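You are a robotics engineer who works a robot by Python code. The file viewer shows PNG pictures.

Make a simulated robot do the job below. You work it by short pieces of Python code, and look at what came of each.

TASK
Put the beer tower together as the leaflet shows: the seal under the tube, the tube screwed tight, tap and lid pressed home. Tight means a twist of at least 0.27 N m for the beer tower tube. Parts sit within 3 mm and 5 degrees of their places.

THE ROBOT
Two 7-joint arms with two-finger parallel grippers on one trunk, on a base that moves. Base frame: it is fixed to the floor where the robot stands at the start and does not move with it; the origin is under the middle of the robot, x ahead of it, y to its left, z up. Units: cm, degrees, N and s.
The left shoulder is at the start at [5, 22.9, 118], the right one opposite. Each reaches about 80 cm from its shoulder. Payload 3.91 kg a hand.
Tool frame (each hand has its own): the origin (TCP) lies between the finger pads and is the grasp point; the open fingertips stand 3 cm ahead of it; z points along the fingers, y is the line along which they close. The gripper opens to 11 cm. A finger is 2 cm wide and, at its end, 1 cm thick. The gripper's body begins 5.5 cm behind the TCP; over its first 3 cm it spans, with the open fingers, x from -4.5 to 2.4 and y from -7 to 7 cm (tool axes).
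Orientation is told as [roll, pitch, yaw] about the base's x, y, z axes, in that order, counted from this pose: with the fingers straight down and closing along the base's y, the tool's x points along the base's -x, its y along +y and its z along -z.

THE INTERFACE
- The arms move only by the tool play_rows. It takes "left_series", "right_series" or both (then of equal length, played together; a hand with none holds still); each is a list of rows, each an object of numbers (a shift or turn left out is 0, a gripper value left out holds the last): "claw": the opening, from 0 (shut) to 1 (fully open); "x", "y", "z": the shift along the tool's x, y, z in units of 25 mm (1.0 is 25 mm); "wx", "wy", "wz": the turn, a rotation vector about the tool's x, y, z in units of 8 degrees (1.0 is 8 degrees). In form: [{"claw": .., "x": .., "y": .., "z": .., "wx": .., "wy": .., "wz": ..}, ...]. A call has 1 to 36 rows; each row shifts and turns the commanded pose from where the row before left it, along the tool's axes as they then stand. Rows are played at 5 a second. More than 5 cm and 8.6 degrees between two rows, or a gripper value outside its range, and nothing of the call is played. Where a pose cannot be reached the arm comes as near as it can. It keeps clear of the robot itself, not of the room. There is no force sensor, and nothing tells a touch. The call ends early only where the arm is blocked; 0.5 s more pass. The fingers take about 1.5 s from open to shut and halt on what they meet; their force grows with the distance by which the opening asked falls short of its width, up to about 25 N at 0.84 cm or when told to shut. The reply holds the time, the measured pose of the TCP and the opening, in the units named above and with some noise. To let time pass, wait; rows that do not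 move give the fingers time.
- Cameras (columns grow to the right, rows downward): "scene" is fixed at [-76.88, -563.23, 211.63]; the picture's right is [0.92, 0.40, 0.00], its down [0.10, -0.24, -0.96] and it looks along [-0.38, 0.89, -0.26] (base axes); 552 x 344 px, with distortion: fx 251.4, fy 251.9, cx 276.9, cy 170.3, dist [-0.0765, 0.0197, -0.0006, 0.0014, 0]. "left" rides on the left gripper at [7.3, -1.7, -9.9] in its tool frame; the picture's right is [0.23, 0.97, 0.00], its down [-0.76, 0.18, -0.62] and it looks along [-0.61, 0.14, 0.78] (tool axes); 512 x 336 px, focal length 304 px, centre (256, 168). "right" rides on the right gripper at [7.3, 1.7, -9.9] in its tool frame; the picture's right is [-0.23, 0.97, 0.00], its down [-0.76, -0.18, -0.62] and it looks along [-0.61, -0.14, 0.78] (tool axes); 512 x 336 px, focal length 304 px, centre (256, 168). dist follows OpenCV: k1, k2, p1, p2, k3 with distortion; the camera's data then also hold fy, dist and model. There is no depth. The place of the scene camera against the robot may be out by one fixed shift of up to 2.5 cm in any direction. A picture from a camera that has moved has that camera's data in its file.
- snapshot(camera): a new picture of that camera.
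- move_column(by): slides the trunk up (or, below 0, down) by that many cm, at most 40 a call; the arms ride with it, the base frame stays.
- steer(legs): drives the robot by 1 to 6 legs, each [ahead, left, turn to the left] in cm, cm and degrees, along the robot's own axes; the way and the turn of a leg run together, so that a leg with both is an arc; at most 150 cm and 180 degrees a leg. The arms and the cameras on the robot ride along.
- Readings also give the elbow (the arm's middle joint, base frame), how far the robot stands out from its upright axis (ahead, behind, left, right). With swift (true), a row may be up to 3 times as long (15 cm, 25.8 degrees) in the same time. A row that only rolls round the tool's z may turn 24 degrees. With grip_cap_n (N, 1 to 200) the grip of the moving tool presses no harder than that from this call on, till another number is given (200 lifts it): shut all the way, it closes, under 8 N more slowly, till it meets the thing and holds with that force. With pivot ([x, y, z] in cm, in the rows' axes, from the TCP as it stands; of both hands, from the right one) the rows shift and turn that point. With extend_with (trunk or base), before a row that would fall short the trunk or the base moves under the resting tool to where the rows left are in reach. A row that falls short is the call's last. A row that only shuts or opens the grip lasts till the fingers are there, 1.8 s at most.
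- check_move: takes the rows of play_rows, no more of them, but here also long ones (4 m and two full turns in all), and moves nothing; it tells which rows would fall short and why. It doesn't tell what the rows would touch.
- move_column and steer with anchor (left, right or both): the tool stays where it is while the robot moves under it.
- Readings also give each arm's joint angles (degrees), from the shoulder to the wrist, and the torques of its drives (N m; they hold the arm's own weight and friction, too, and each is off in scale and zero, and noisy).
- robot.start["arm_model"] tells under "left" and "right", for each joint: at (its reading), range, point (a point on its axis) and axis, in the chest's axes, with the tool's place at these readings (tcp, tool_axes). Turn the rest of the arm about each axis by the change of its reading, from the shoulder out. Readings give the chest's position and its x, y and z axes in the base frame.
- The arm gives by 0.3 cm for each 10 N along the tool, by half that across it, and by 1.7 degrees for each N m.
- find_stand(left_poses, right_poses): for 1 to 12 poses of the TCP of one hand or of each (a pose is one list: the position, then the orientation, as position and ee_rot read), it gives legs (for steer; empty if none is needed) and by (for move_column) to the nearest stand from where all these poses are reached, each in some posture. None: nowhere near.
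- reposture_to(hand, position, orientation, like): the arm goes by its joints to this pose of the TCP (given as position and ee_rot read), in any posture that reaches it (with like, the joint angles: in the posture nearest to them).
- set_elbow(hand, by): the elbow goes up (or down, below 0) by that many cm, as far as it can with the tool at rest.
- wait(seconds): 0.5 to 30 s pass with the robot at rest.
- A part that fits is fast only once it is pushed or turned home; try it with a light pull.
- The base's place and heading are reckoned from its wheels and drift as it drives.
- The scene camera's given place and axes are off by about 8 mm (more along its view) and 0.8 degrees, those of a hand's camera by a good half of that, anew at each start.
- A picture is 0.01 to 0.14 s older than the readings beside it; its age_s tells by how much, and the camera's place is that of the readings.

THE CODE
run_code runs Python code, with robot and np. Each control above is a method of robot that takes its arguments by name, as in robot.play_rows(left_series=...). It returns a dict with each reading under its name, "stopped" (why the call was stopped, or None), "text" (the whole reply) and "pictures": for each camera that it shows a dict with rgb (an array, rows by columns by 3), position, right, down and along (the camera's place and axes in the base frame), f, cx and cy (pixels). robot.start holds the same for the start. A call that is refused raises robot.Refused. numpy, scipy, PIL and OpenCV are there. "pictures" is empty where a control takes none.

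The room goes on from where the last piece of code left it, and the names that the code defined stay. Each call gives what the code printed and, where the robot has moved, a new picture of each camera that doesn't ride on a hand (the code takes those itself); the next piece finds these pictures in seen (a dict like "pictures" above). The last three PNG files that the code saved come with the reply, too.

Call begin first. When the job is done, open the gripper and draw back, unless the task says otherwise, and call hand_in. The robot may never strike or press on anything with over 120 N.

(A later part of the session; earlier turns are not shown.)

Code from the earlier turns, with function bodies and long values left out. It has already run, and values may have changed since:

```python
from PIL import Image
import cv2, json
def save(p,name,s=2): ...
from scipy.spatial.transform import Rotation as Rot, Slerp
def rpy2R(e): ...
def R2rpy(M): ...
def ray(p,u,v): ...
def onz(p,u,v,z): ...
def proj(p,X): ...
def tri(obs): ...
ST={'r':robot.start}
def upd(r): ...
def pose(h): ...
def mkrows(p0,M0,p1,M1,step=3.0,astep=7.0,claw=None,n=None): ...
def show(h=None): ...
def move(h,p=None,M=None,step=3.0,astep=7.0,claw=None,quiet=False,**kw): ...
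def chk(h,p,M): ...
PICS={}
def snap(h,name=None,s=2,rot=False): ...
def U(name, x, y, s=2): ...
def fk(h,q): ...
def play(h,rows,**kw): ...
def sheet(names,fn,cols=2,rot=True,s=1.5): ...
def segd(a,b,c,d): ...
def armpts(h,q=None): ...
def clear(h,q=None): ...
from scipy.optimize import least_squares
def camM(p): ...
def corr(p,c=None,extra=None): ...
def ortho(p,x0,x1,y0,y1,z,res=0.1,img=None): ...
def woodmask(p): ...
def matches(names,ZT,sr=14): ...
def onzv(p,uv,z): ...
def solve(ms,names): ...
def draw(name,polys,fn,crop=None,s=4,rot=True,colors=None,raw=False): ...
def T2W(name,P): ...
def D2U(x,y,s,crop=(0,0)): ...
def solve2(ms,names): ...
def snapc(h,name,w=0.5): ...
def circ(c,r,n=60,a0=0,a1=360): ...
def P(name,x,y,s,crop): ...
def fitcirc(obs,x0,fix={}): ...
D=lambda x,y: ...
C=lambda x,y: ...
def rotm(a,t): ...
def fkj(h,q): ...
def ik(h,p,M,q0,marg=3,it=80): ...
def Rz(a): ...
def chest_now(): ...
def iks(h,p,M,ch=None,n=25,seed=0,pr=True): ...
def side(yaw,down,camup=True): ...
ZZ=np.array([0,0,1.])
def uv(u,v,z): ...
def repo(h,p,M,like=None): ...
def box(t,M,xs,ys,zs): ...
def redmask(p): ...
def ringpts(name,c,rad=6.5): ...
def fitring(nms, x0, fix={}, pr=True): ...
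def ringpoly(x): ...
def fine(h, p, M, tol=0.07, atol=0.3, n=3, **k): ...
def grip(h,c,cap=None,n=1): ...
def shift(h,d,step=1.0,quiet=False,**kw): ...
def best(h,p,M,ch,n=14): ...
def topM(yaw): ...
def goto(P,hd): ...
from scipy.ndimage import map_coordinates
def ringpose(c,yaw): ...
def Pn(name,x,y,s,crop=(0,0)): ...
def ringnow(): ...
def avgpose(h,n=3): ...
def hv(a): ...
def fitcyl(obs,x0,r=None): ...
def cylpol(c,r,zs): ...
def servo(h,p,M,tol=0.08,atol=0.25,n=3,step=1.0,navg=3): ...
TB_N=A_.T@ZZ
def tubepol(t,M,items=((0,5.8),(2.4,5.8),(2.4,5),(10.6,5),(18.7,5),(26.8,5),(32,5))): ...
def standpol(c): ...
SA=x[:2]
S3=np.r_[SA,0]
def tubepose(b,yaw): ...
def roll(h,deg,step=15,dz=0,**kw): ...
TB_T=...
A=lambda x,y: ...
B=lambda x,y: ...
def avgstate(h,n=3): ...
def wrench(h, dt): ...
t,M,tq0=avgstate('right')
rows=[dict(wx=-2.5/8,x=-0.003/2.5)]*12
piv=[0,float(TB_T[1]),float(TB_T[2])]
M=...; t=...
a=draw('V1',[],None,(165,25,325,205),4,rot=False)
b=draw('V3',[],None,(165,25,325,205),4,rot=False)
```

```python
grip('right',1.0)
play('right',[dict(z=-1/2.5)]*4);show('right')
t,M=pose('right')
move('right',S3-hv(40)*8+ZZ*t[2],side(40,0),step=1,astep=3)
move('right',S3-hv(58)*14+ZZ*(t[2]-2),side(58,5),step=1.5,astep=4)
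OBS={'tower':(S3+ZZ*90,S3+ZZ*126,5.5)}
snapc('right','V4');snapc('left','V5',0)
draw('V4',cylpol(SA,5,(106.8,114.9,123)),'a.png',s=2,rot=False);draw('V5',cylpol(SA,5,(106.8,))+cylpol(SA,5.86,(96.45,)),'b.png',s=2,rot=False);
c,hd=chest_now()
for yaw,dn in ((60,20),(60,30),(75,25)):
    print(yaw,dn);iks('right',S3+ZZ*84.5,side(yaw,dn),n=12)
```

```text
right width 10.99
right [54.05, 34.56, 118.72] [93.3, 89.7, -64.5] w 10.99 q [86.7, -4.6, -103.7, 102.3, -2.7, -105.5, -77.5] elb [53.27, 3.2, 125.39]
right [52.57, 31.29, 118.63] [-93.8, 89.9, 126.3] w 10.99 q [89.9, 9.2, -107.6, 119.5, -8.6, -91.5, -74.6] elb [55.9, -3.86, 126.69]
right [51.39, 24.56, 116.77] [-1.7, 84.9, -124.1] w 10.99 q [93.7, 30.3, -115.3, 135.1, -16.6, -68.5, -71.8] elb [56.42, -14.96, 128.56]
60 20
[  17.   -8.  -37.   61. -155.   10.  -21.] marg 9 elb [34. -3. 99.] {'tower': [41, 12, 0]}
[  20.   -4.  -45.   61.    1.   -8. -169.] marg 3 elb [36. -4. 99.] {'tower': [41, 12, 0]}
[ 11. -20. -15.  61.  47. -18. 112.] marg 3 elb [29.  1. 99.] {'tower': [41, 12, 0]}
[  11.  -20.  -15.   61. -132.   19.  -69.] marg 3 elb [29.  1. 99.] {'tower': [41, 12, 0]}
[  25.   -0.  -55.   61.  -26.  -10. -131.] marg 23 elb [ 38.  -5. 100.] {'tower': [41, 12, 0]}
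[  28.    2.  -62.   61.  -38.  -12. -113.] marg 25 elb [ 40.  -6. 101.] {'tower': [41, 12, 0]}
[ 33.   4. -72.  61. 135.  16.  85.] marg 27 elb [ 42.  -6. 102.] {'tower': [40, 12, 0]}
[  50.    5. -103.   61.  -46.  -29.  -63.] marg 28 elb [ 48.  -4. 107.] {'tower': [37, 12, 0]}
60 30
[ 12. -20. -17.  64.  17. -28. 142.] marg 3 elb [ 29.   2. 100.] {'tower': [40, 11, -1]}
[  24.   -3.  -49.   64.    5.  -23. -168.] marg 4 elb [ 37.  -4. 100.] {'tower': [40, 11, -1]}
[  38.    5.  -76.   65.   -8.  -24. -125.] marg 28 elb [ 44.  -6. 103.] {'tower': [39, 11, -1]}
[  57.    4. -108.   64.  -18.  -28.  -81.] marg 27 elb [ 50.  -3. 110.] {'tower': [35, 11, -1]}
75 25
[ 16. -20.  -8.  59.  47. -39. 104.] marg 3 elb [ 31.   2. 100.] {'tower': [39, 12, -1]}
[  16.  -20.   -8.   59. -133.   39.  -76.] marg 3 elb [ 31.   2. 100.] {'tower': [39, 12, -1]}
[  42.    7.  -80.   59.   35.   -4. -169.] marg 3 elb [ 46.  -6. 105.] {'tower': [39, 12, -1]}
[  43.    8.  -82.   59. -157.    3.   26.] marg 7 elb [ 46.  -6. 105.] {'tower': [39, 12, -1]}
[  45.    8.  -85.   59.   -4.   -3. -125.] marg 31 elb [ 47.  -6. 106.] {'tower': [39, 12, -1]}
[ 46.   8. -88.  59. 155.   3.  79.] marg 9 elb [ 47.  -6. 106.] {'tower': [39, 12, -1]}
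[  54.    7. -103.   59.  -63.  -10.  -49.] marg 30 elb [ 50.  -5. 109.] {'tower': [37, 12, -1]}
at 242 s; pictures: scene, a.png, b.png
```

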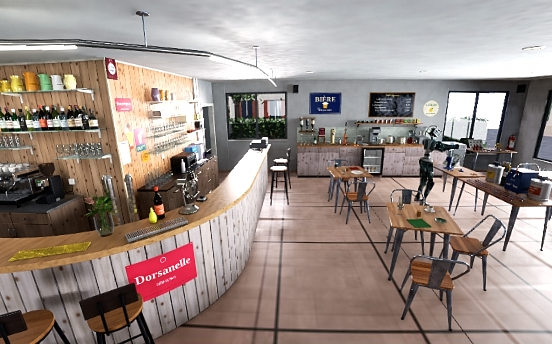

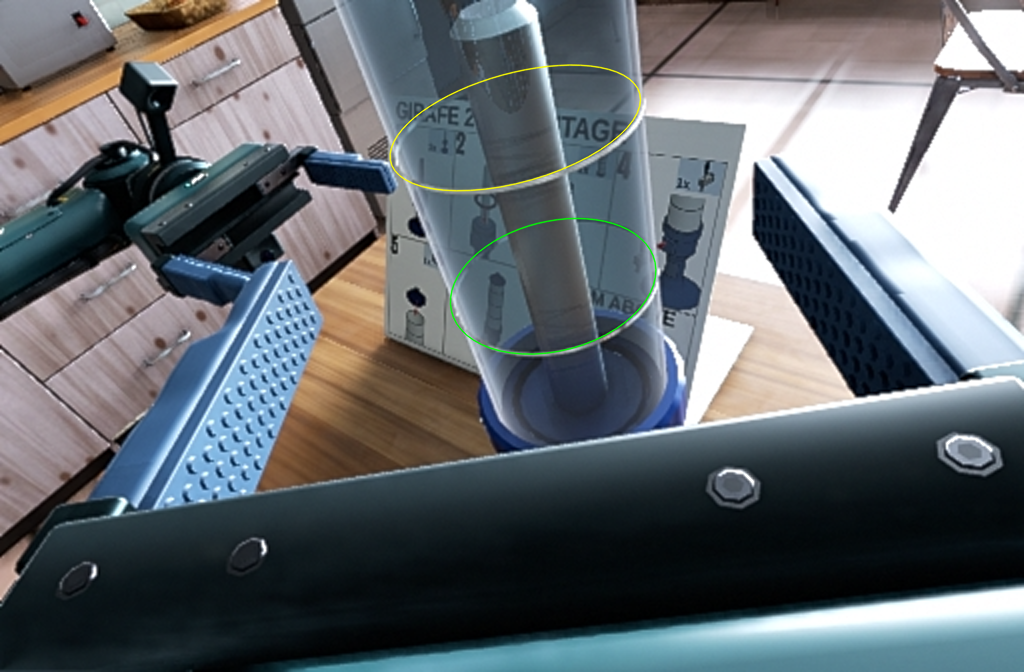

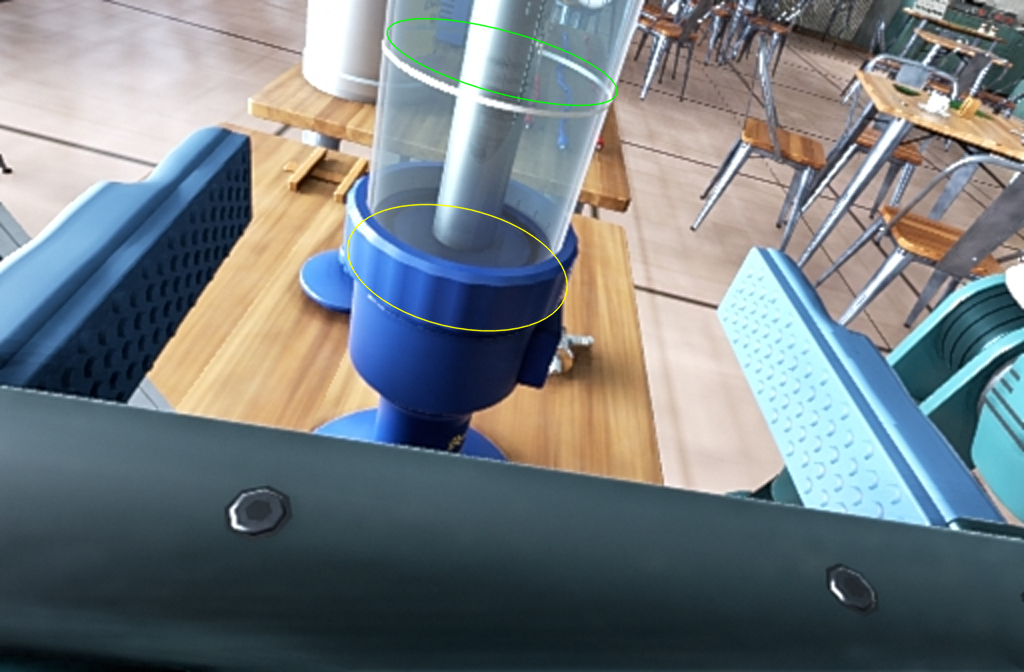

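```python
YN=58;Mn=side(YN,12)
move('right',S3-hv(YN)*14+ZZ*100,Mn,step=2);print(clear('right'))
chk('right',S3-hv(YN)*12+ZZ*86,Mn)
move('right',S3-hv(YN)*12+ZZ*86,Mn,step=2);print(clear('right'))
snapc('right','N0')
draw('N0',cylpol(SA,3,(80,84,88))+cylpol(SA,5.15,(90.5,)),'a.png',s=3,rot=False);
```

```text
right [51.3, 24.41, 99.92] [0.3, 77.9, -121.3] w 10.99 q [75.6, 25.0, -126.7, 117.7, -34.8, -65.3, -63.7] elb [55.55, -13.1, 119.62]
{'tower': [np.float64(44.0), np.float64(27.2), np.float64(8.6)]}
every row is in reach
right [52.42, 26.33, 86.19] [0.4, 77.9, -122.0] w 10.99 q [56.5, 17.0, -125.0, 88.1, -51.1, -58.4, -51.6] elb [51.12, -10.22, 109.98]
{'tower': [np.float64(41.7), np.float64(25.0), np.float64(7.1)]}
at 247 s; pictures: scene, a.png
```

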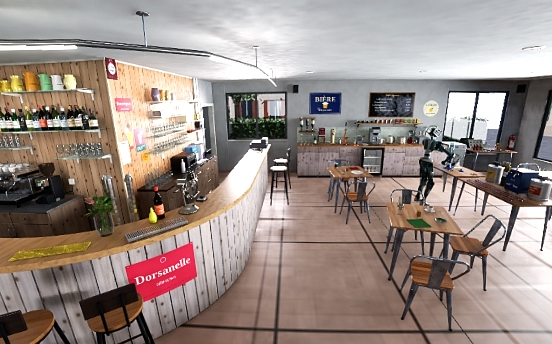

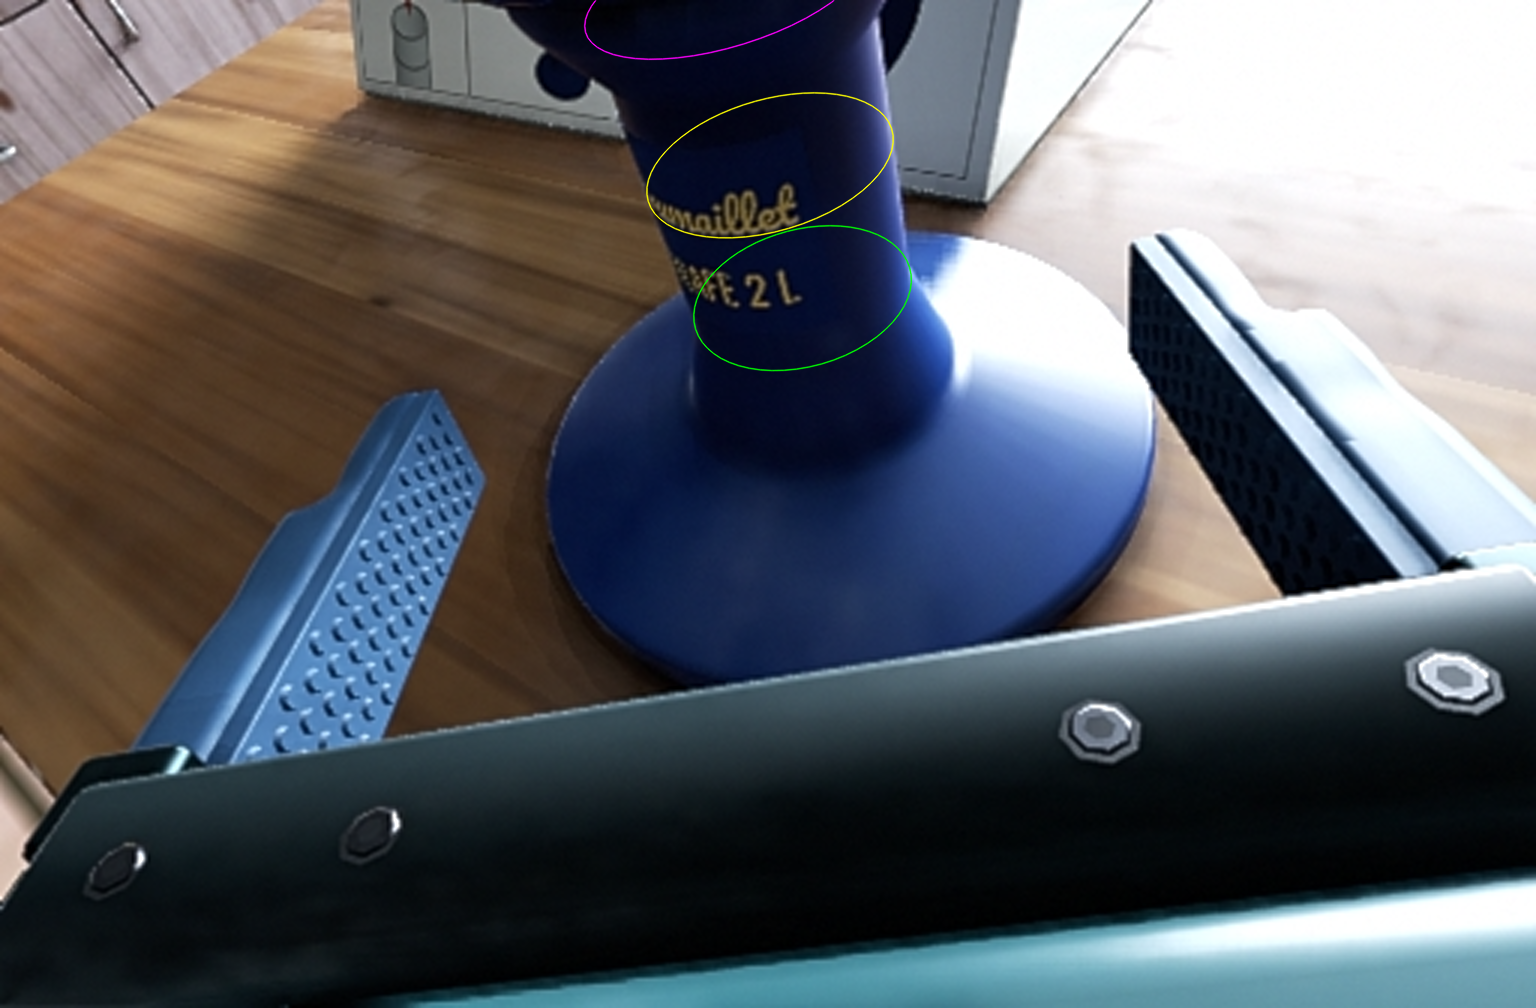

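```python
for p,M in [(S3-hv(-65)*20+ZZ*125,side(-55,30)),(S3-hv(-45)*18+ZZ*136,side(-40,65)),(S3-hv(-20)*6+ZZ*136,side(-20,85))]:
    r=chk('left',p,M)
    if 'every row' not in r['text']: break
    move('left',p,M,step=2.5);print(clear('left'))
snapc('left','W0')
draw('W0',cylpol(SA,5,(128.2,123)),'a.png',s=3,rot=False);
```

```text
every row is in reach
left [50.55, 54.7, 124.92] [-0.3, 60.0, 124.8] w 10.99 q [61.4, 60.9, -34.2, 82.4, -57.4, 84.4, -54.3] elb [14.81, 61.47, 121.35]
{'tower': [np.float64(41.9), np.float64(31.7), np.float64(14.5)]}
every row is in reach
left [45.92, 49.01, 135.96] [0.0, 24.5, 140.2] w 10.99 q [100.3, 54.1, -53.5, 91.3, -73.0, 110.4, -12.7] elb [19.65, 60.67, 132.21]
{'tower': [np.float64(39.6), np.float64(32.2), np.float64(15.3)]}
every row is in reach
left [53.15, 38.41, 136.13] [0.1, 4.8, 160.1] w 10.99 q [122.4, 29.1, -88.3, 76.0, -66.2, 108.1, 12.1] elb [27.58, 52.11, 142.59]
{'tower': [np.float64(33.2), np.float64(24.1), np.float64(6.3)]}
at 253 s; pictures: scene, a.png
```

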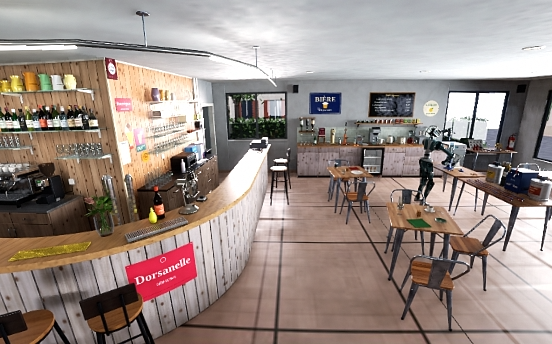

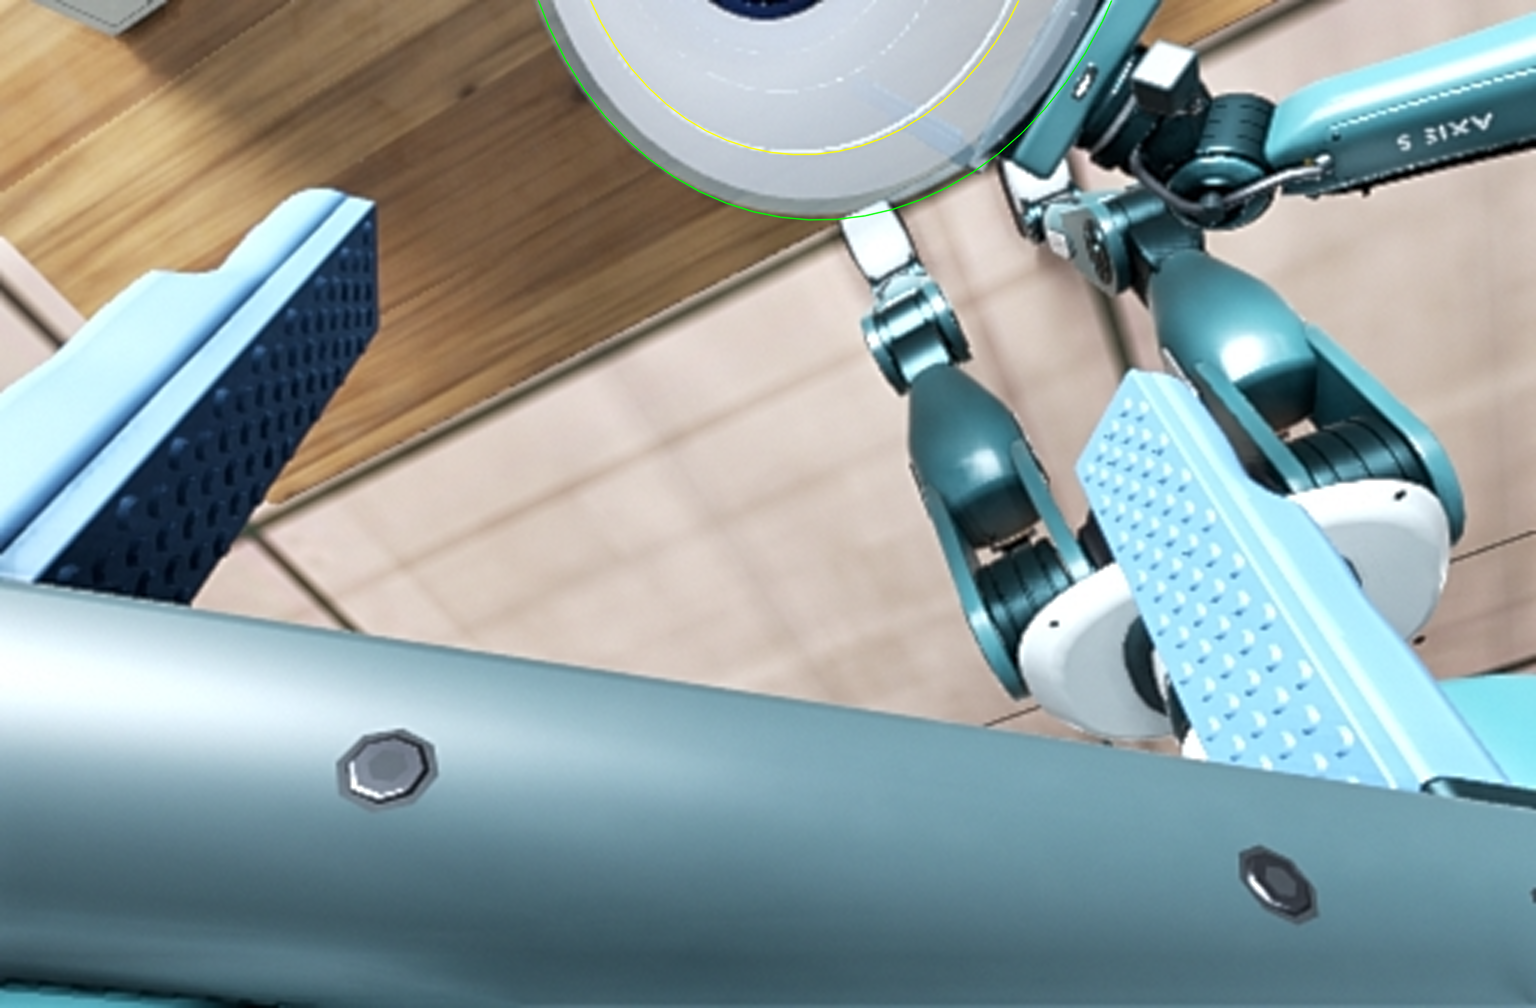

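```python
move('left',S3+ZZ*133,side(-10,90),step=1.5);snapc('left','W1')
roll('left',-135);show('left')
pn=S3-hv(YN)*0.8+ZZ*83.3
move('right',S3-hv(YN)*7+ZZ*84.3,Mn,step=1.5)
move('right',pn,Mn,step=1.0)
servo('right',pn,Mn,n=2)
snapc('left','W2');snapc('right','N1',0)
a=draw('W1',cylpol(SA,5,(128.2,123)),None,(100,0,400,230),2,rot=False);b=draw('W2',cylpol(SA,5,(128.2,123)),None,(100,0,400,230),2,rot=False)
Image.fromarray(np.hstack([a,b])).save('a.png')
draw('N1',cylpol(SA,3,(80,83,86)),'b.png',s=2,rot=False);
```

```text
left [58.97, 36.18, 133.09] [-0.2, 0.3, 170.0] w 10.99 q [120.2, 16.4, -95.9, 60.1, -66.0, 106.3, 15.5] elb [32.37, 46.81, 142.8]
left [58.97, 36.25, 133.03] [0.1, -0.2, -55.0] w 10.99 q [128.9, 14.3, -113.4, 59.8, -51.8, 98.9, 145.7] elb [30.47, 45.15, 146.02]
right [55.02, 30.55, 84.27] [0.4, 77.9, -121.8] w 10.99 q [54.4, 10.1, -121.9, 73.9, -52.1, -51.6, -46.8] elb [49.75, -6.65, 108.54]
right [58.31, 35.64, 83.35] [-1.3, 78.2, -123.0] w 10.99 q [53.6, -0.1, -121.6, 54.9, -54.6, -43.8, -37.2] elb [47.98, -1.61, 108.43]
right err [ 0.23 -0.03 -0.01] [0.21 0.14 0.14] q [53.6, -0.2, -121.5, 54.5, -54.7, -43.5, -37.1]
at 267 s; pictures: scene, a.png, b.png
```

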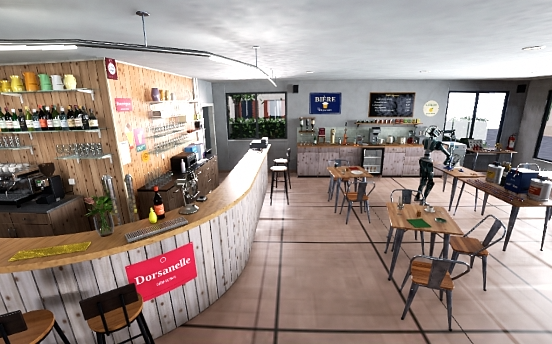

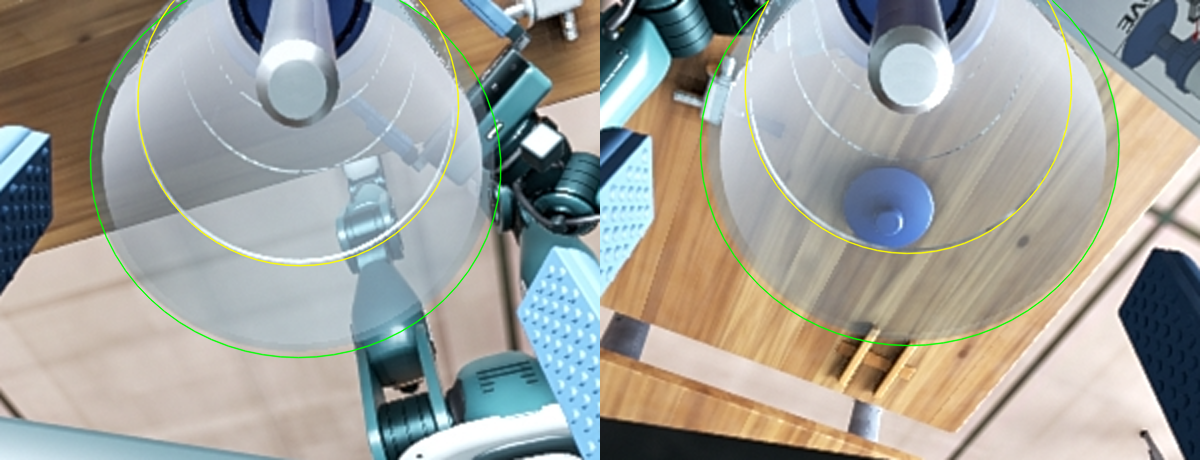

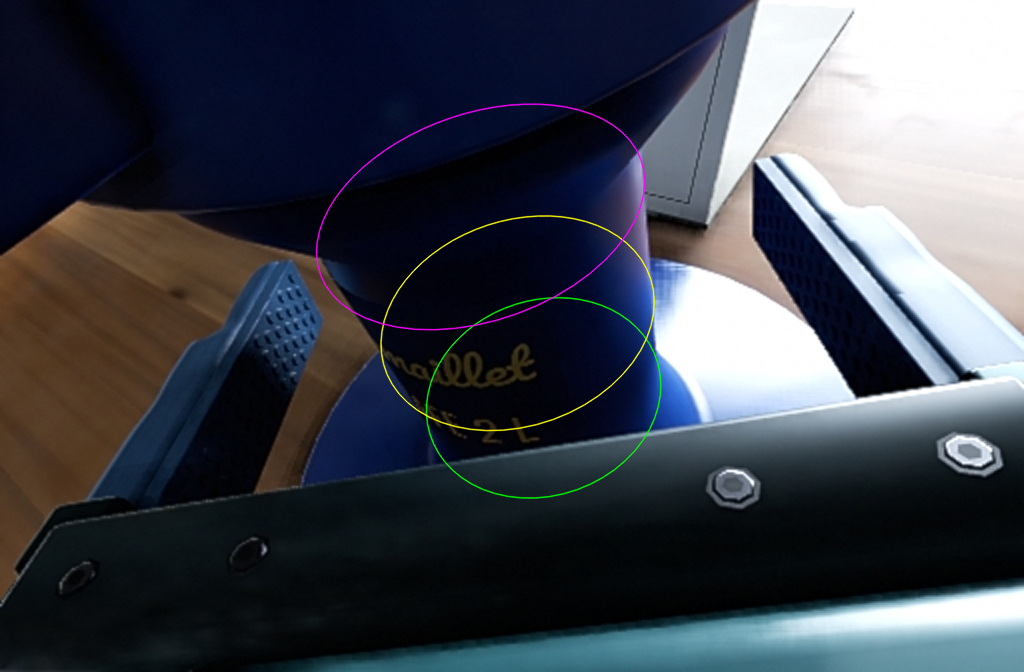

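```python
SA=np.array([58.87,36.39]);S3=np.r_[SA,0]
play('right',[dict(y=-0.1/2.5)])
t,M,tqR0=avgstate('right',3);print(M.T@(S3+ZZ*t[2]-t))
grip('right',0,cap=25)
t,M,tq=avgstate('right',3);print(t,wrench('right',tq-tqR0))
Mtop=side(133,90)
servo('left',S3+ZZ*132.2,Mtop,n=2)
shift('left',[0,0,-4.7],0.7)
servo('left',S3+ZZ*127.5,Mtop,n=2)
snapc('left','W3')
draw('W3',cylpol(SA,5,(128.2,123)),'a.png',s=2,rot=False);
```

```text
[0.18 0.16 0.85]
right width 5.92
[58.25 35.76 83.25] [ 2.74  0.86 -0.41  0.06 -0.01  0.08]
left err [ 0.01 -0.01  0.05] [0.22 0.2  0.2 ] q [128.9, 14.4, -114.9, 60.9, -51.2, 97.9, 153.9]
left [58.82, 36.34, 127.48] [0.0, 0.3, -46.7] w 10.99 q [126.3, 16.9, -116.2, 68.3, -53.2, 91.6, 156.8] elb [30.94, 46.84, 144.69]
left err [-0.01  0.03 -0.1 ] [-0.21  0.08  0.3 ] q [126.1, 17.3, -116.1, 68.4, -53.2, 91.2, 156.7]
at 286 s; pictures: scene, a.png
```

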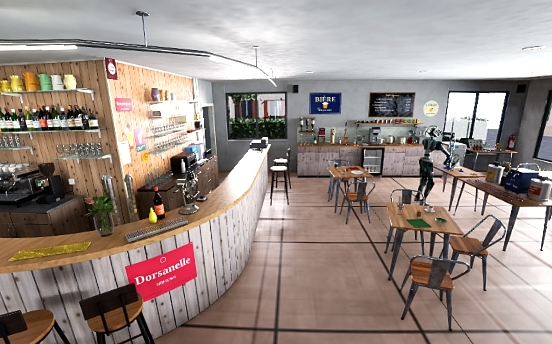

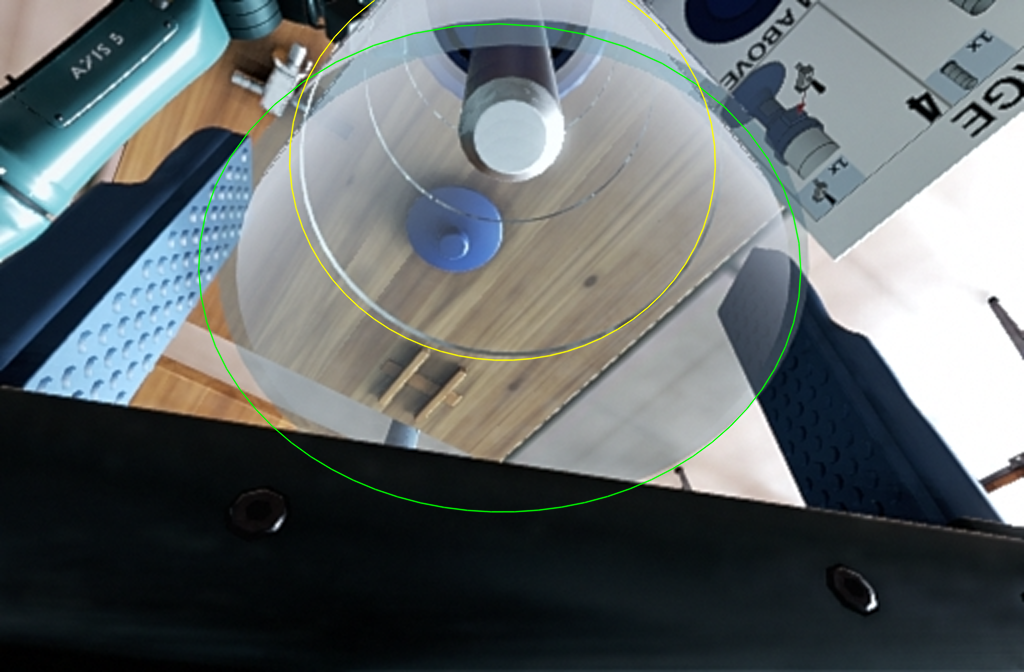

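```python
def edgefit(name,x0,fix={},srch=6,a0=0,a1=360,mask=None,pr=True):
    p=corr(PICS[name]);img=cv2.GaussianBlur(p['rgb'].astype(np.float32),(0,0),0.8);x=np.array(x0,float)
    for sr in (srch,3,2):
        uv_=proj(p,circ(x[:3],x[3],120,a0,a1));nv=proj(p,circ(x[:3],x[3]+0.01,120,a0,a1))-uv_;nv/=np.linalg.norm(nv,axis=1)[:,None]
        s=np.arange(-sr,sr+.01,.25);Q=uv_[:,None]+nv[:,None]*s[None,:,None]
        V=np.stack([map_coordinates(img[...,c],[Q[...,1],Q[...,0]],order=1) for c in range(3)],-1)
        g=np.linalg.norm(np.gradient(V,axis=1),axis=2);k=g.argmax(1);E=Q[np.arange(len(Q)),k]
        ok=(g.max(1)>1)&(k>0)&(k<len(s)-1)&(E[:,0]>3)&(E[:,0]<508)&(E[:,1]>3)&(E[:,1]<332)
        if mask is not None: ok&=mask(E)
        E=E[ok];free=[i for i in range(4) if i not in fix]
        def full(y):
            z=x.copy();z[free]=y;return z
        r=least_squares(lambda y:(np.linalg.norm(onzv(p,E,full(y)[2])[:,:2]-full(y)[:2],axis=1)-full(y)[3])/0.03,x[free],loss='cauchy');x=full(r.x)
    if pr: print(name,x,len(E),np.median(np.abs(r.fun))*0.03)
    return x
draw('W3',[],'a.png',(90,0,420,260),s=4,rot=False);
```

```text
at 286 s; pictures: a.png
```

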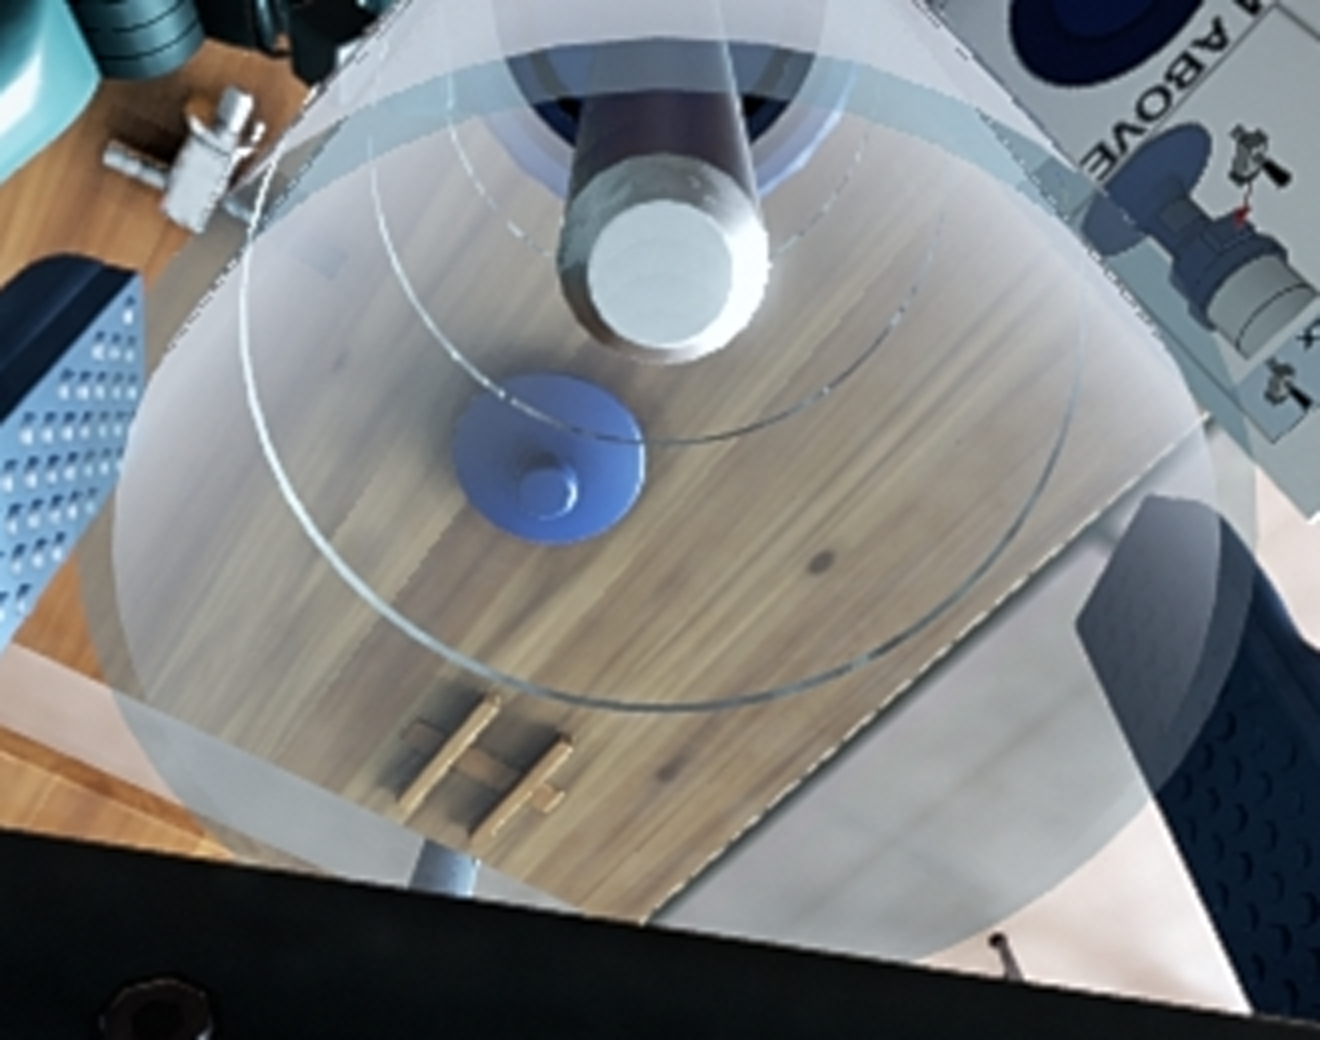

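```python
A=lambda x,y:Pn('W3',x,y,4,(90,0))
pts=[A(665,37),A(450,68),A(290,155),A(150,295),A(77,560),A(110,705),A(205,835),A(910,958),A(1050,890),A(1150,800),A(1235,660),A(1257,500),A(1080,165),A(900,70)]
t,M=PICS['W3']['tcp']
for fx in ({3:5.0},{3:4.97},{2:128.2}):
    x,e=fitcirc(pts,[58.9,36.4,128.2,5],fx);print(x,np.abs(e).max(),M.T@(x[:3]-t))
print(t,M[:,2]*57.3)
```

```text
[ 58.96  36.58 128.     5.  ] 0.07 [ 0.06  0.07 -0.55]
[ 58.93  36.6  128.05   4.97] 0.07 [ 0.1   0.06 -0.6 ]
[ 58.83  36.67 128.2    4.88] 0.07 [ 0.22  0.03 -0.76]
[ 58.95  36.48 127.44] [ -0.   -0.2 -57.3]
at 286 s; pictures: none, as the robot has not moved
```

```python
play('left',[dict(x=0.07/2.5,y=0.06/2.5)])
t,M,tqL0=avgstate('left',3);print(t,tqL0)
grip('left',0,cap=10)
t,M,tq=avgstate('left',3);print(t,tq,wrench('left',tq-tqL0))
tqR1=avgstate('right',2)[2]
snapc('right','N2',0)
TURN=[0]
def turnstep(deg,dz=0.0):
    roll('left',deg,step=5,dz=dz);TURN[0]+=deg
    t,M,tq=avgstate('left',2);r=ST['r']
    print(TURN[0],t,'yaw',round(np.degrees(np.arctan2(M[1,0],M[0,0])),1),'q7',r['left_joint angles'][6],'tq7',tq[6].round(2),'w',r['left_grip_width'],'WL',wrench('left',tq-tqL0),'WR',wrench('right',np.array(r['right_joint torques'])-tqR1))
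    return tq[6]
for i in range(6):
    q=turnstep(20,0.02)
    if abs(q-tqL0[6])>0.3: break
```

```text
[ 58.93  36.45 127.4 ] [13.43  0.5   4.41 -3.95  0.15 -0.07 -0.03]
left width 9.67
[ 58.89  36.54 127.43] [13.45  0.71  4.51 -4.62 -0.15 -0.52 -0.02] [ 2.82  0.57  0.31 -0.02 -0.    0.01]
20 [ 58.87  36.53 127.41] yaw 112.9 q7 137.4 tq7 -0.08 w 9.67 WL [ 0.64 -2.28 -0.64  0.08 -0.18 -0.05] WR [ 0.67 -1.4  -1.48  0.49  0.19  0.74]
40 [ 58.88  36.52 127.39] yaw 93.1 q7 118.6 tq7 -0.02 w 9.66 WL [-0.72 -2.55 -0.48  0.13 -0.39  0.01] WR [-0.63 -1.09 -1.47  0.02  0.05  0.1 ]
60 [ 58.76  36.46 127.3 ] yaw 72.9 q7 99.1 tq7 -0.09 w 9.66 WL [-3.49 -1.1  -3.48  0.21 -0.71 -0.06] WR [-0.95 -1.25 -0.64 -0.03  0.09 -0.01]
80 [ 58.76  36.46 127.28] yaw 52.8 q7 79.9 tq7 -0.09 w 9.66 WL [-1.89 -1.76 -3.82  0.18 -1.06 -0.06] WR [-1.34 -1.63 -0.79  0.06  0.    0.03]
100 [ 58.75  36.48 127.26] yaw 32.7 q7 60.2 tq7 -0.08 w 9.66 WL [-2.7  -1.46 -3.73  0.14 -1.16 -0.06] WR [-1.01 -0.01 -2.97  0.49 -0.14  0.07]
120 [ 58.81  36.65 127.21] yaw 13.0 q7 41.1 tq7 -0.06 w 9.66 WL [-3.84 -0.32 -3.48  0.23 -1.26 -0.04] WR [-0.42 -1.89 -0.32  0.38  0.23  0.6 ]
at 305 s; pictures: scene
```

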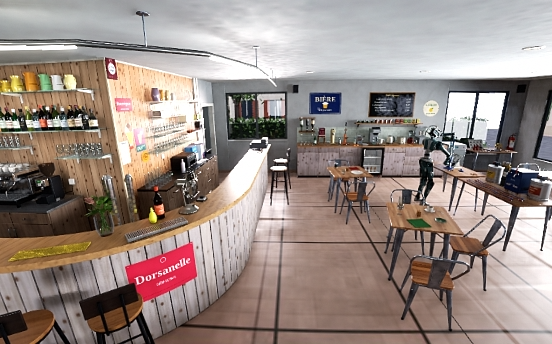

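```python
for i in range(13):
    q=turnstep(15,0.015)
    if abs(q-tqL0[6])>0.25 or ST['r']['left_joint angles'][6]<-150: break
snapc('right','N3',0);snapc('left','W4',0)
a=draw('N2',[],None,(100,0,420,260),2,rot=False);b=draw('N3',[],None,(100,0,420,260),2,rot=False)
Image.fromarray(np.hstack([a,b])).save('a.png');draw('W4',[],'b.png',s=2,rot=False);
```

```text
135 [ 58.81  36.67 127.19] yaw -2.2 q7 26.3 tq7 -0.09 w 9.66 WL [-3.05 -2.17 -3.91  0.28 -1.18 -0.06] WR [-0.94  0.1  -1.59  0.37 -0.    0.21]
150 [ 58.82  36.68 127.18] yaw -17.3 q7 11.6 tq7 -0.08 w 9.66 WL [-4.95 -2.38 -6.15  0.27 -1.66 -0.06] WR [-2.34 -0.68  1.71 -0.38  0.18 -0.16]
165 [ 58.82  36.68 127.16] yaw -31.9 q7 -2.7 tq7 -0.08 w 9.66 WL [-5.79 -2.49 -6.23  0.3  -1.8  -0.06] WR [-0.59  0.85 -1.6   0.22 -0.02  0.13]
180 [ 58.89  36.66 127.18] yaw -47.0 q7 -17.5 tq7 -0.11 w 9.66 WL [-8.81 -3.6  -6.36  0.31 -1.82 -0.08] WR [ 0.36  1.14 -3.16  0.28 -0.06  0.1 ]
195 [ 58.9   36.66 127.16] yaw -62.1 q7 -32.6 tq7 -0.12 w 9.66 WL [-9.16 -3.61 -6.67  0.31 -1.91 -0.09] WR [-0.06  2.17 -2.85  0.04 -0.04 -0.2 ]
210 [ 58.91  36.66 127.14] yaw -76.8 q7 -47.1 tq7 -0.1 w 9.66 WL [-10.3   -3.6   -7.07   0.35  -2.18  -0.07] WR [-1.14 -0.36 -1.01 -0.05  0.1   0.  ]
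225 [ 58.85  36.66 127.21] yaw -92.1 q7 -62.1 tq7 -0.1 w 9.66 WL [-9.08 -3.24 -8.3   0.28 -1.86 -0.08] WR [-1.44 -0.96  0.25 -0.15  0.16  0.02]
240 [ 58.86  36.66 127.19] yaw -106.8 q7 -76.6 tq7 -0.09 w 9.66 WL [-9.91 -3.6  -8.74  0.26 -2.05 -0.06] WR [-0.35  1.15 -1.53 -0.01  0.03  0.04]
255 [ 58.86  36.65 127.18] yaw -121.8 q7 -91.4 tq7 -0.08 w 9.66 WL [-10.83  -3.56  -6.76   0.38  -2.23  -0.06] WR [-1.17  0.25 -0.29 -0.16  0.18 -0.08]
270 [ 58.87  36.65 127.16] yaw -136.8 q7 -106.3 tq7 -0.08 w 9.66 WL [-12.19  -3.61  -7.75   0.35  -2.36  -0.06] WR [-1.56 -1.85  0.45 -0.21  0.19  0.08]
285 [ 58.91  36.54 127.06] yaw -152.0 q7 -121.3 tq7 -0.1 w 9.66 WL [-12.07  -3.53  -7.24   0.38  -2.49  -0.08] WR [-0.39 -0.52 -0.71 -0.05  0.16  0.19]
300 [ 58.92  36.53 127.04] yaw -167.2 q7 -137.0 tq7 -0.1 w 9.66 WL [-11.13  -4.02  -9.2    0.38  -2.25  -0.07] WR [-1.1  -1.06  0.1  -0.22  0.18  0.03]
315 [ 58.92  36.53 127.03] yaw 177.9 q7 -151.9 tq7 -0.09 w 9.66 WL [-12.42  -2.41  -8.59   0.42  -2.26  -0.06] WR [-0.48  0.54 -2.09  0.09 -0.   -0.11]
at 330 s; pictures: scene, a.png, b.png
```

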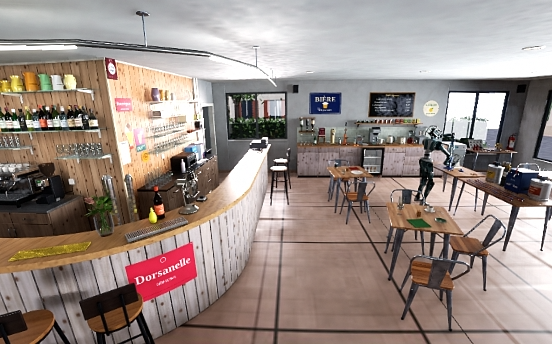

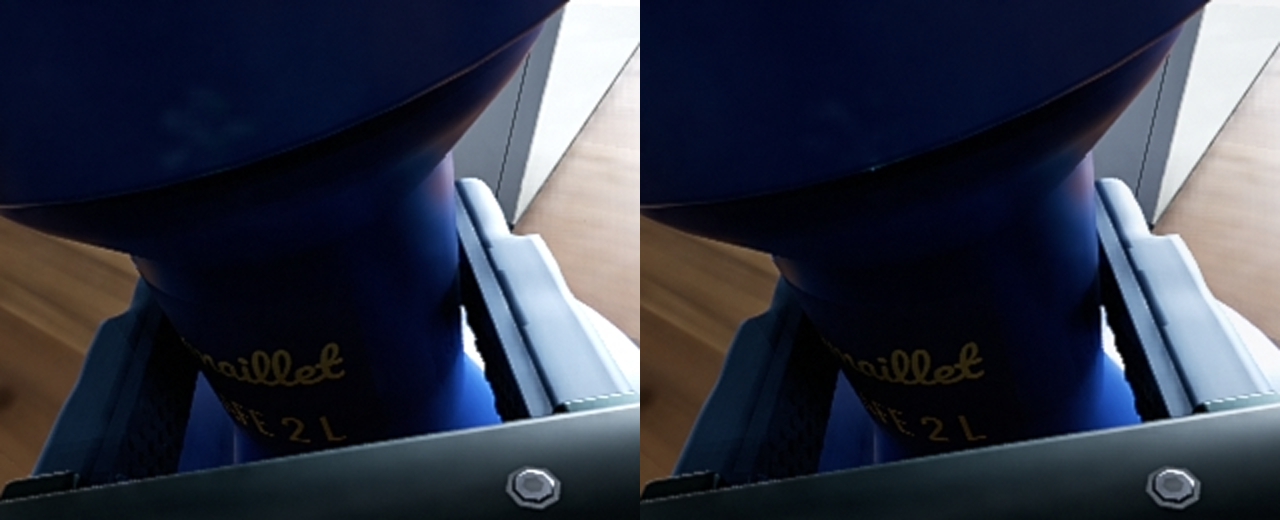

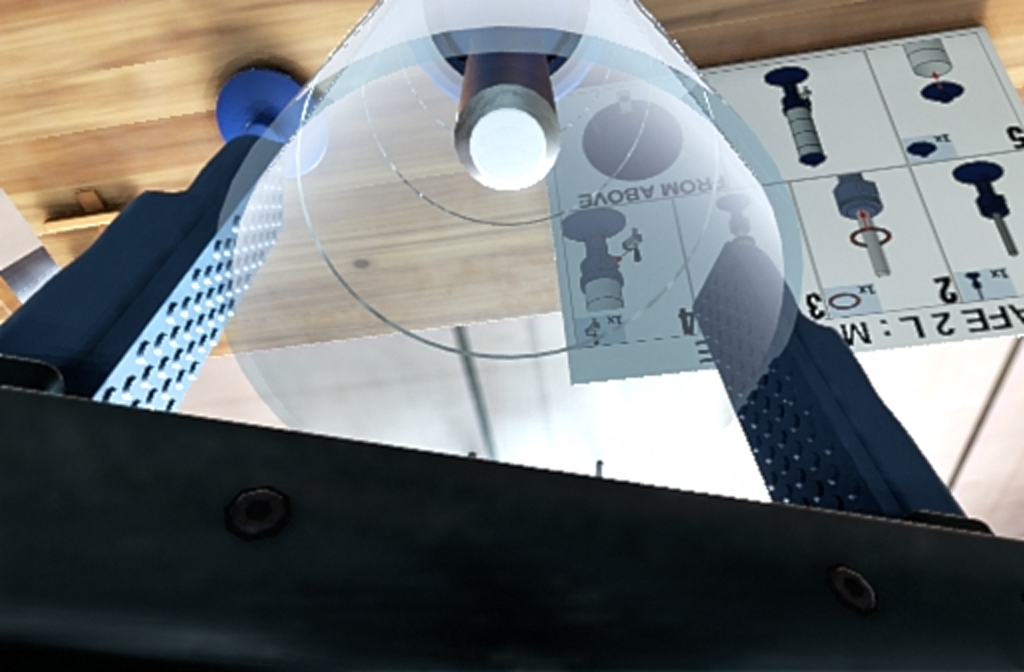

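```python
grip('left',1.0)
shift('left',[0,0,4.6],1.0)
roll('left',-300,step=15)
Mtop=side(118,90)
servo('left',np.r_[58.9,36.53,131.8],Mtop,n=2,navg=2)
shift('left',[0,0,-4.8],0.7)
servo('left',np.r_[58.9,36.53,127.0],Mtop,n=1,navg=2)
snapc('left','W5')
draw('W5',cylpol([58.9,36.53],5,(127.65,)),'a.png',(90,0,420,260),s=3,rot=False);
```

```text
left width 11.01
left [59.15, 36.63, 131.24] [0.1, 0.0, -2.1] w 11.01 q [113.9, 17.7, -86.9, 62.0, -74.0, 109.4, -154.6] elb [33.43, 48.04, 139.63]
left err [-0.09 -0.11  0.06] [-0.18  0.13 -0.1 ] q [134.6, 11.3, -127.9, 61.9, -40.1, 92.1, 133.9]
left [58.84, 36.26, 126.9] [-0.2, -0.2, -61.7] w 11.01 q [132.5, 13.3, -129.2, 69.2, -42.1, 84.9, 137.0] elb [30.09, 44.84, 147.2]
left err [-0.02  0.06 -0.16] [ 0.31  0.28 -0.3 ] q [131.3, 13.8, -127.4, 68.7, -44.2, 86.1, 137.1]
at 346 s; pictures: scene, a.png
```

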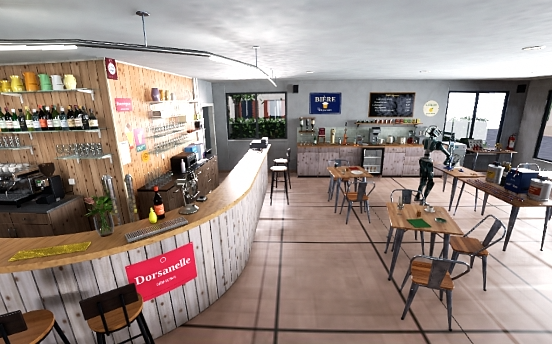

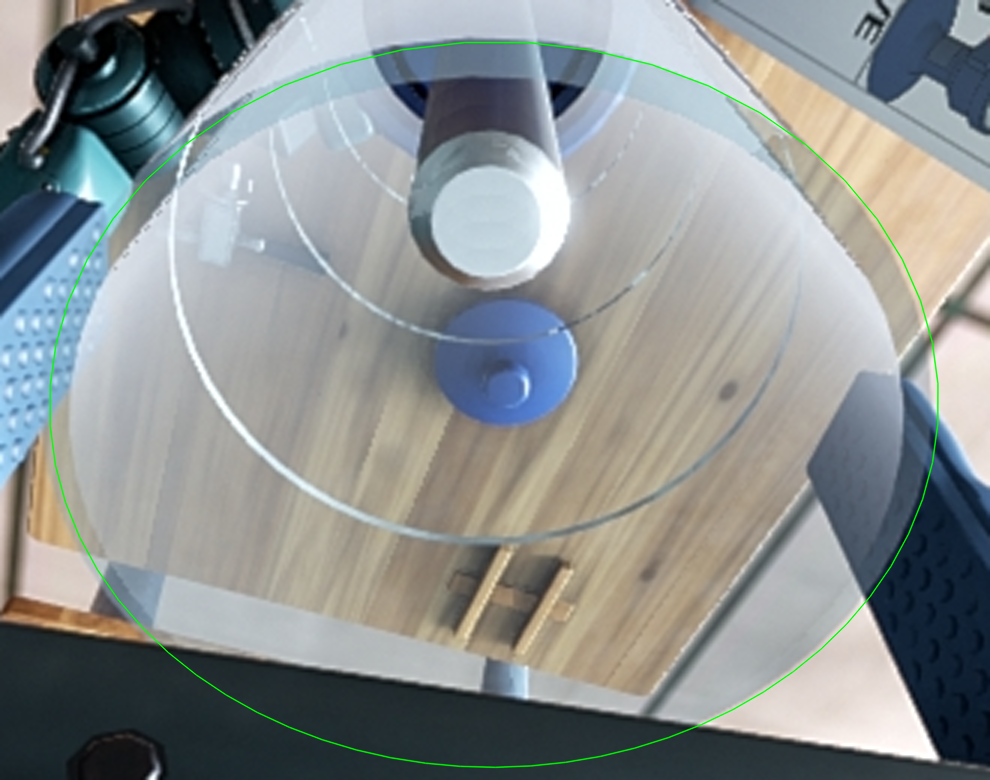

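```python
t,M,tqL0=avgstate('left',3);print(t,tqL0)
grip('left',0,cap=10)
for i in range(28):
    q=turnstep(10,0.01)
    if abs(q-tqL0[6])>0.25 or ST['r']['left_joint angles'][6]<-155: break
```

```text
[ 58.88  36.59 126.84] [13.07  0.79  3.95 -4.8   0.15 -0.06 -0.03]
left width 9.66
325 [ 58.89  36.57 126.97] yaw 108.0 q7 128.2 tq7 -0.1 w 9.65 WL [ 2.61  1.84  0.72  0.03  0.04 -0.07] WR [-0.13  0.97 -2.45  0.12  0.01  0.01]
335 [ 58.87  36.57 126.96] yaw 97.7 q7 118.8 tq7 -0.05 w 9.65 WL [ 2.33  1.08 -1.28  0.18 -0.   -0.02] WR [ 1.63 -0.63 -2.48  0.65  0.14  0.96]
345 [ 58.84  36.57 126.95] yaw 88.1 q7 110.0 tq7 -0.08 w 9.65 WL [-2.21 -0.35 -3.09  0.19 -0.48 -0.05] WR [-0.44 -1.73 -0.52 -0.09  0.18  0.16]
355 [ 58.82  36.42 126.92] yaw 78.0 q7 100.7 tq7 -0.05 w 9.65 WL [ 0.35 -1.47 -2.96  0.25 -0.43 -0.02] WR [-2.71 -0.46  1.09 -0.76  0.07 -0.73]
365 [ 58.81  36.43 126.91] yaw 68.0 q7 91.2 tq7 -0.06 w 9.65 WL [-0.1  -1.53 -3.33  0.22 -0.68 -0.03] WR [-1.34  2.11 -1.22 -0.34 -0.13 -0.69]
375 [ 58.8   36.44 126.9 ] yaw 58.1 q7 81.9 tq7 -0.06 w 9.65 WL [-1.12 -0.45 -3.07  0.27 -0.74 -0.04] WR [-2.11  0.26  0.36 -0.59  0.01 -0.7 ]
385 [ 58.79  36.47 126.88] yaw 47.6 q7 72.0 tq7 -0.04 w 9.65 WL [-4.39 -0.24 -3.98  0.16 -1.5  -0.02] WR [-0.77 -2.68  0.48  0.18  0.38  0.6 ]
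395 [ 58.73  36.53 126.82] yaw 37.9 q7 62.7 tq7 -0.08 w 9.65 WL [-0.1  -0.95 -2.33  0.38 -0.47 -0.05] WR [-0.4  -2.88 -0.17  0.31  0.34  0.71]
405 [ 58.73  36.55 126.81] yaw 27.8 q7 53.2 tq7 -0.1 w 9.65 WL [-3.34 -2.45 -3.63  0.36 -1.36 -0.07] WR [-0.43 -0.2  -0.32 -0.07  0.16  0.16]
415 [ 58.72  36.56 126.8 ] yaw 17.9 q7 43.8 tq7 -0.08 w 9.65 WL [-3.07 -2.94 -5.69  0.36 -1.34 -0.06] WR [-2.93  0.19 -0.01 -0.42 -0.02 -0.62]
425 [ 58.74  36.56 126.79] yaw 8.1 q7 34.3 tq7 -0.08 w 9.65 WL [-5.66 -5.7  -6.34  0.45 -1.67 -0.06] WR [-1.75  1.34 -2.81  0.01 -0.06 -0.08]
435 [ 58.85  36.73 126.81] yaw -2.2 q7 24.6 tq7 -0.08 w 9.65 WL [-4.96 -4.4  -5.43  0.57 -1.42 -0.05] WR [-1.99 -0.67 -1.22 -0.05  0.14  0.06]
445 [ 58.86  36.74 126.8 ] yaw -11.9 q7 14.6 tq7 -0.09 w 9.65 WL [-5.73 -5.44 -5.94  0.48 -1.66 -0.06] WR [-1.22  1.23 -2.12 -0.07  0.05 -0.02]
455 [ 58.87  36.75 126.79] yaw -22.0 q7 4.8 tq7 -0.09 w 9.65 WL [-5.24 -5.97 -6.23  0.49 -1.61 -0.06] WR [-1.67  0.98 -2.23 -0.1   0.05  0.06]
465 [ 58.88  36.78 126.78] yaw -31.9 q7 -4.8 tq7 -0.09 w 9.65 WL [-4.48 -2.98 -5.18  0.48 -1.64 -0.06] WR [-2.44 -1.08 -0.75  0.19  0.12  0.34]
475 [ 58.9   36.58 126.87] yaw -42.2 q7 -14.7 tq7 -0.08 w 9.65 WL [-7.74 -4.37 -6.3   0.54 -1.85 -0.05] WR [-1.74 -1.3  -1.18 -0.06  0.17  0.25]
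485 [ 58.92  36.58 126.85] yaw -52.0 q7 -24.3 tq7 -0.08 w 9.65 WL [-7.43 -4.13 -5.89  0.55 -1.81 -0.06] WR [-2.77 -1.34 -0.15 -0.29  0.18  0.04]
495 [ 58.93  36.58 126.84] yaw -61.9 q7 -33.8 tq7 -0.08 w 9.65 WL [-9.4  -5.6  -6.48  0.52 -2.29 -0.06] WR [-1.32  1.35 -2.76  0.11  0.08  0.14]
505 [ 58.94  36.59 126.83] yaw -72.0 q7 -43.6 tq7 -0.08 w 9.65 WL [-11.67  -6.86  -7.15   0.57  -2.26  -0.06] WR [-2.65 -1.88 -0.34 -0.35  0.3   0.05]
515 [ 58.88  36.72 126.78] yaw -81.9 q7 -53.3 tq7 -0.1 w 9.65 WL [-10.1   -6.13  -8.57   0.48  -2.38  -0.08] WR [-2.43 -0.72 -0.87 -0.19  0.22  0.14]
525 [ 58.88  36.71 126.77] yaw -91.8 q7 -63.0 tq7 -0.08 w 9.65 WL [-13.61  -6.97  -9.01   0.61  -2.5   -0.06] WR [-0.52  1.16 -3.12 -0.03  0.15  0.19]
535 [ 58.9   36.71 126.76] yaw -101.9 q7 -72.9 tq7 -0.08 w 9.65 WL [-11.79  -6.29  -9.19   0.53  -2.59  -0.05] WR [-3.38 -1.    0.59 -0.65  0.35 -0.07]
545 [ 58.91  36.71 126.74] yaw -112.0 q7 -82.6 tq7 -0.07 w 9.65 WL [-14.78  -7.18  -9.25   0.59  -2.77  -0.06] WR [-1.13  1.98 -4.53  0.19 -0.08  0.  ]
555 [ 58.92  36.69 126.73] yaw -122.1 q7 -92.5 tq7 -0.09 w 9.65 WL [-15.27  -7.2   -9.52   0.56  -2.8   -0.07] WR [-2.1  -0.16 -0.85 -0.35  0.27  0.01]
565 [ 58.97  36.58 126.66] yaw -131.9 q7 -102.0 tq7 -0.08 w 9.65 WL [-15.59  -7.14  -7.7    0.62  -2.87  -0.06] WR [-0.85  0.85 -3.61  0.    0.11  0.22]
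575 [ 58.98  36.58 126.65] yaw -141.9 q7 -112.4 tq7 -0.09 w 9.65 WL [-14.89  -7.2   -7.78   0.62  -2.75  -0.07] WR [-1.15  0.61 -1.69 -0.32  0.25  0.15]
585 [ 58.98  36.56 126.64] yaw -152.0 q7 -122.2 tq7 -0.08 w 9.65 WL [-14.86  -5.83  -7.15   0.72  -2.53  -0.06] WR [-1.71 -1.58 -0.97 -0.3   0.25  0.14]
595 [ 58.99  36.55 126.62] yaw -162.1 q7 -132.1 tq7 -0.07 w 9.65 WL [-15.95  -6.24  -8.79   0.63  -2.76  -0.05] WR [-1.74 -1.43 -1.03 -0.32  0.27  0.18]
at 397 s; pictures: scene
```

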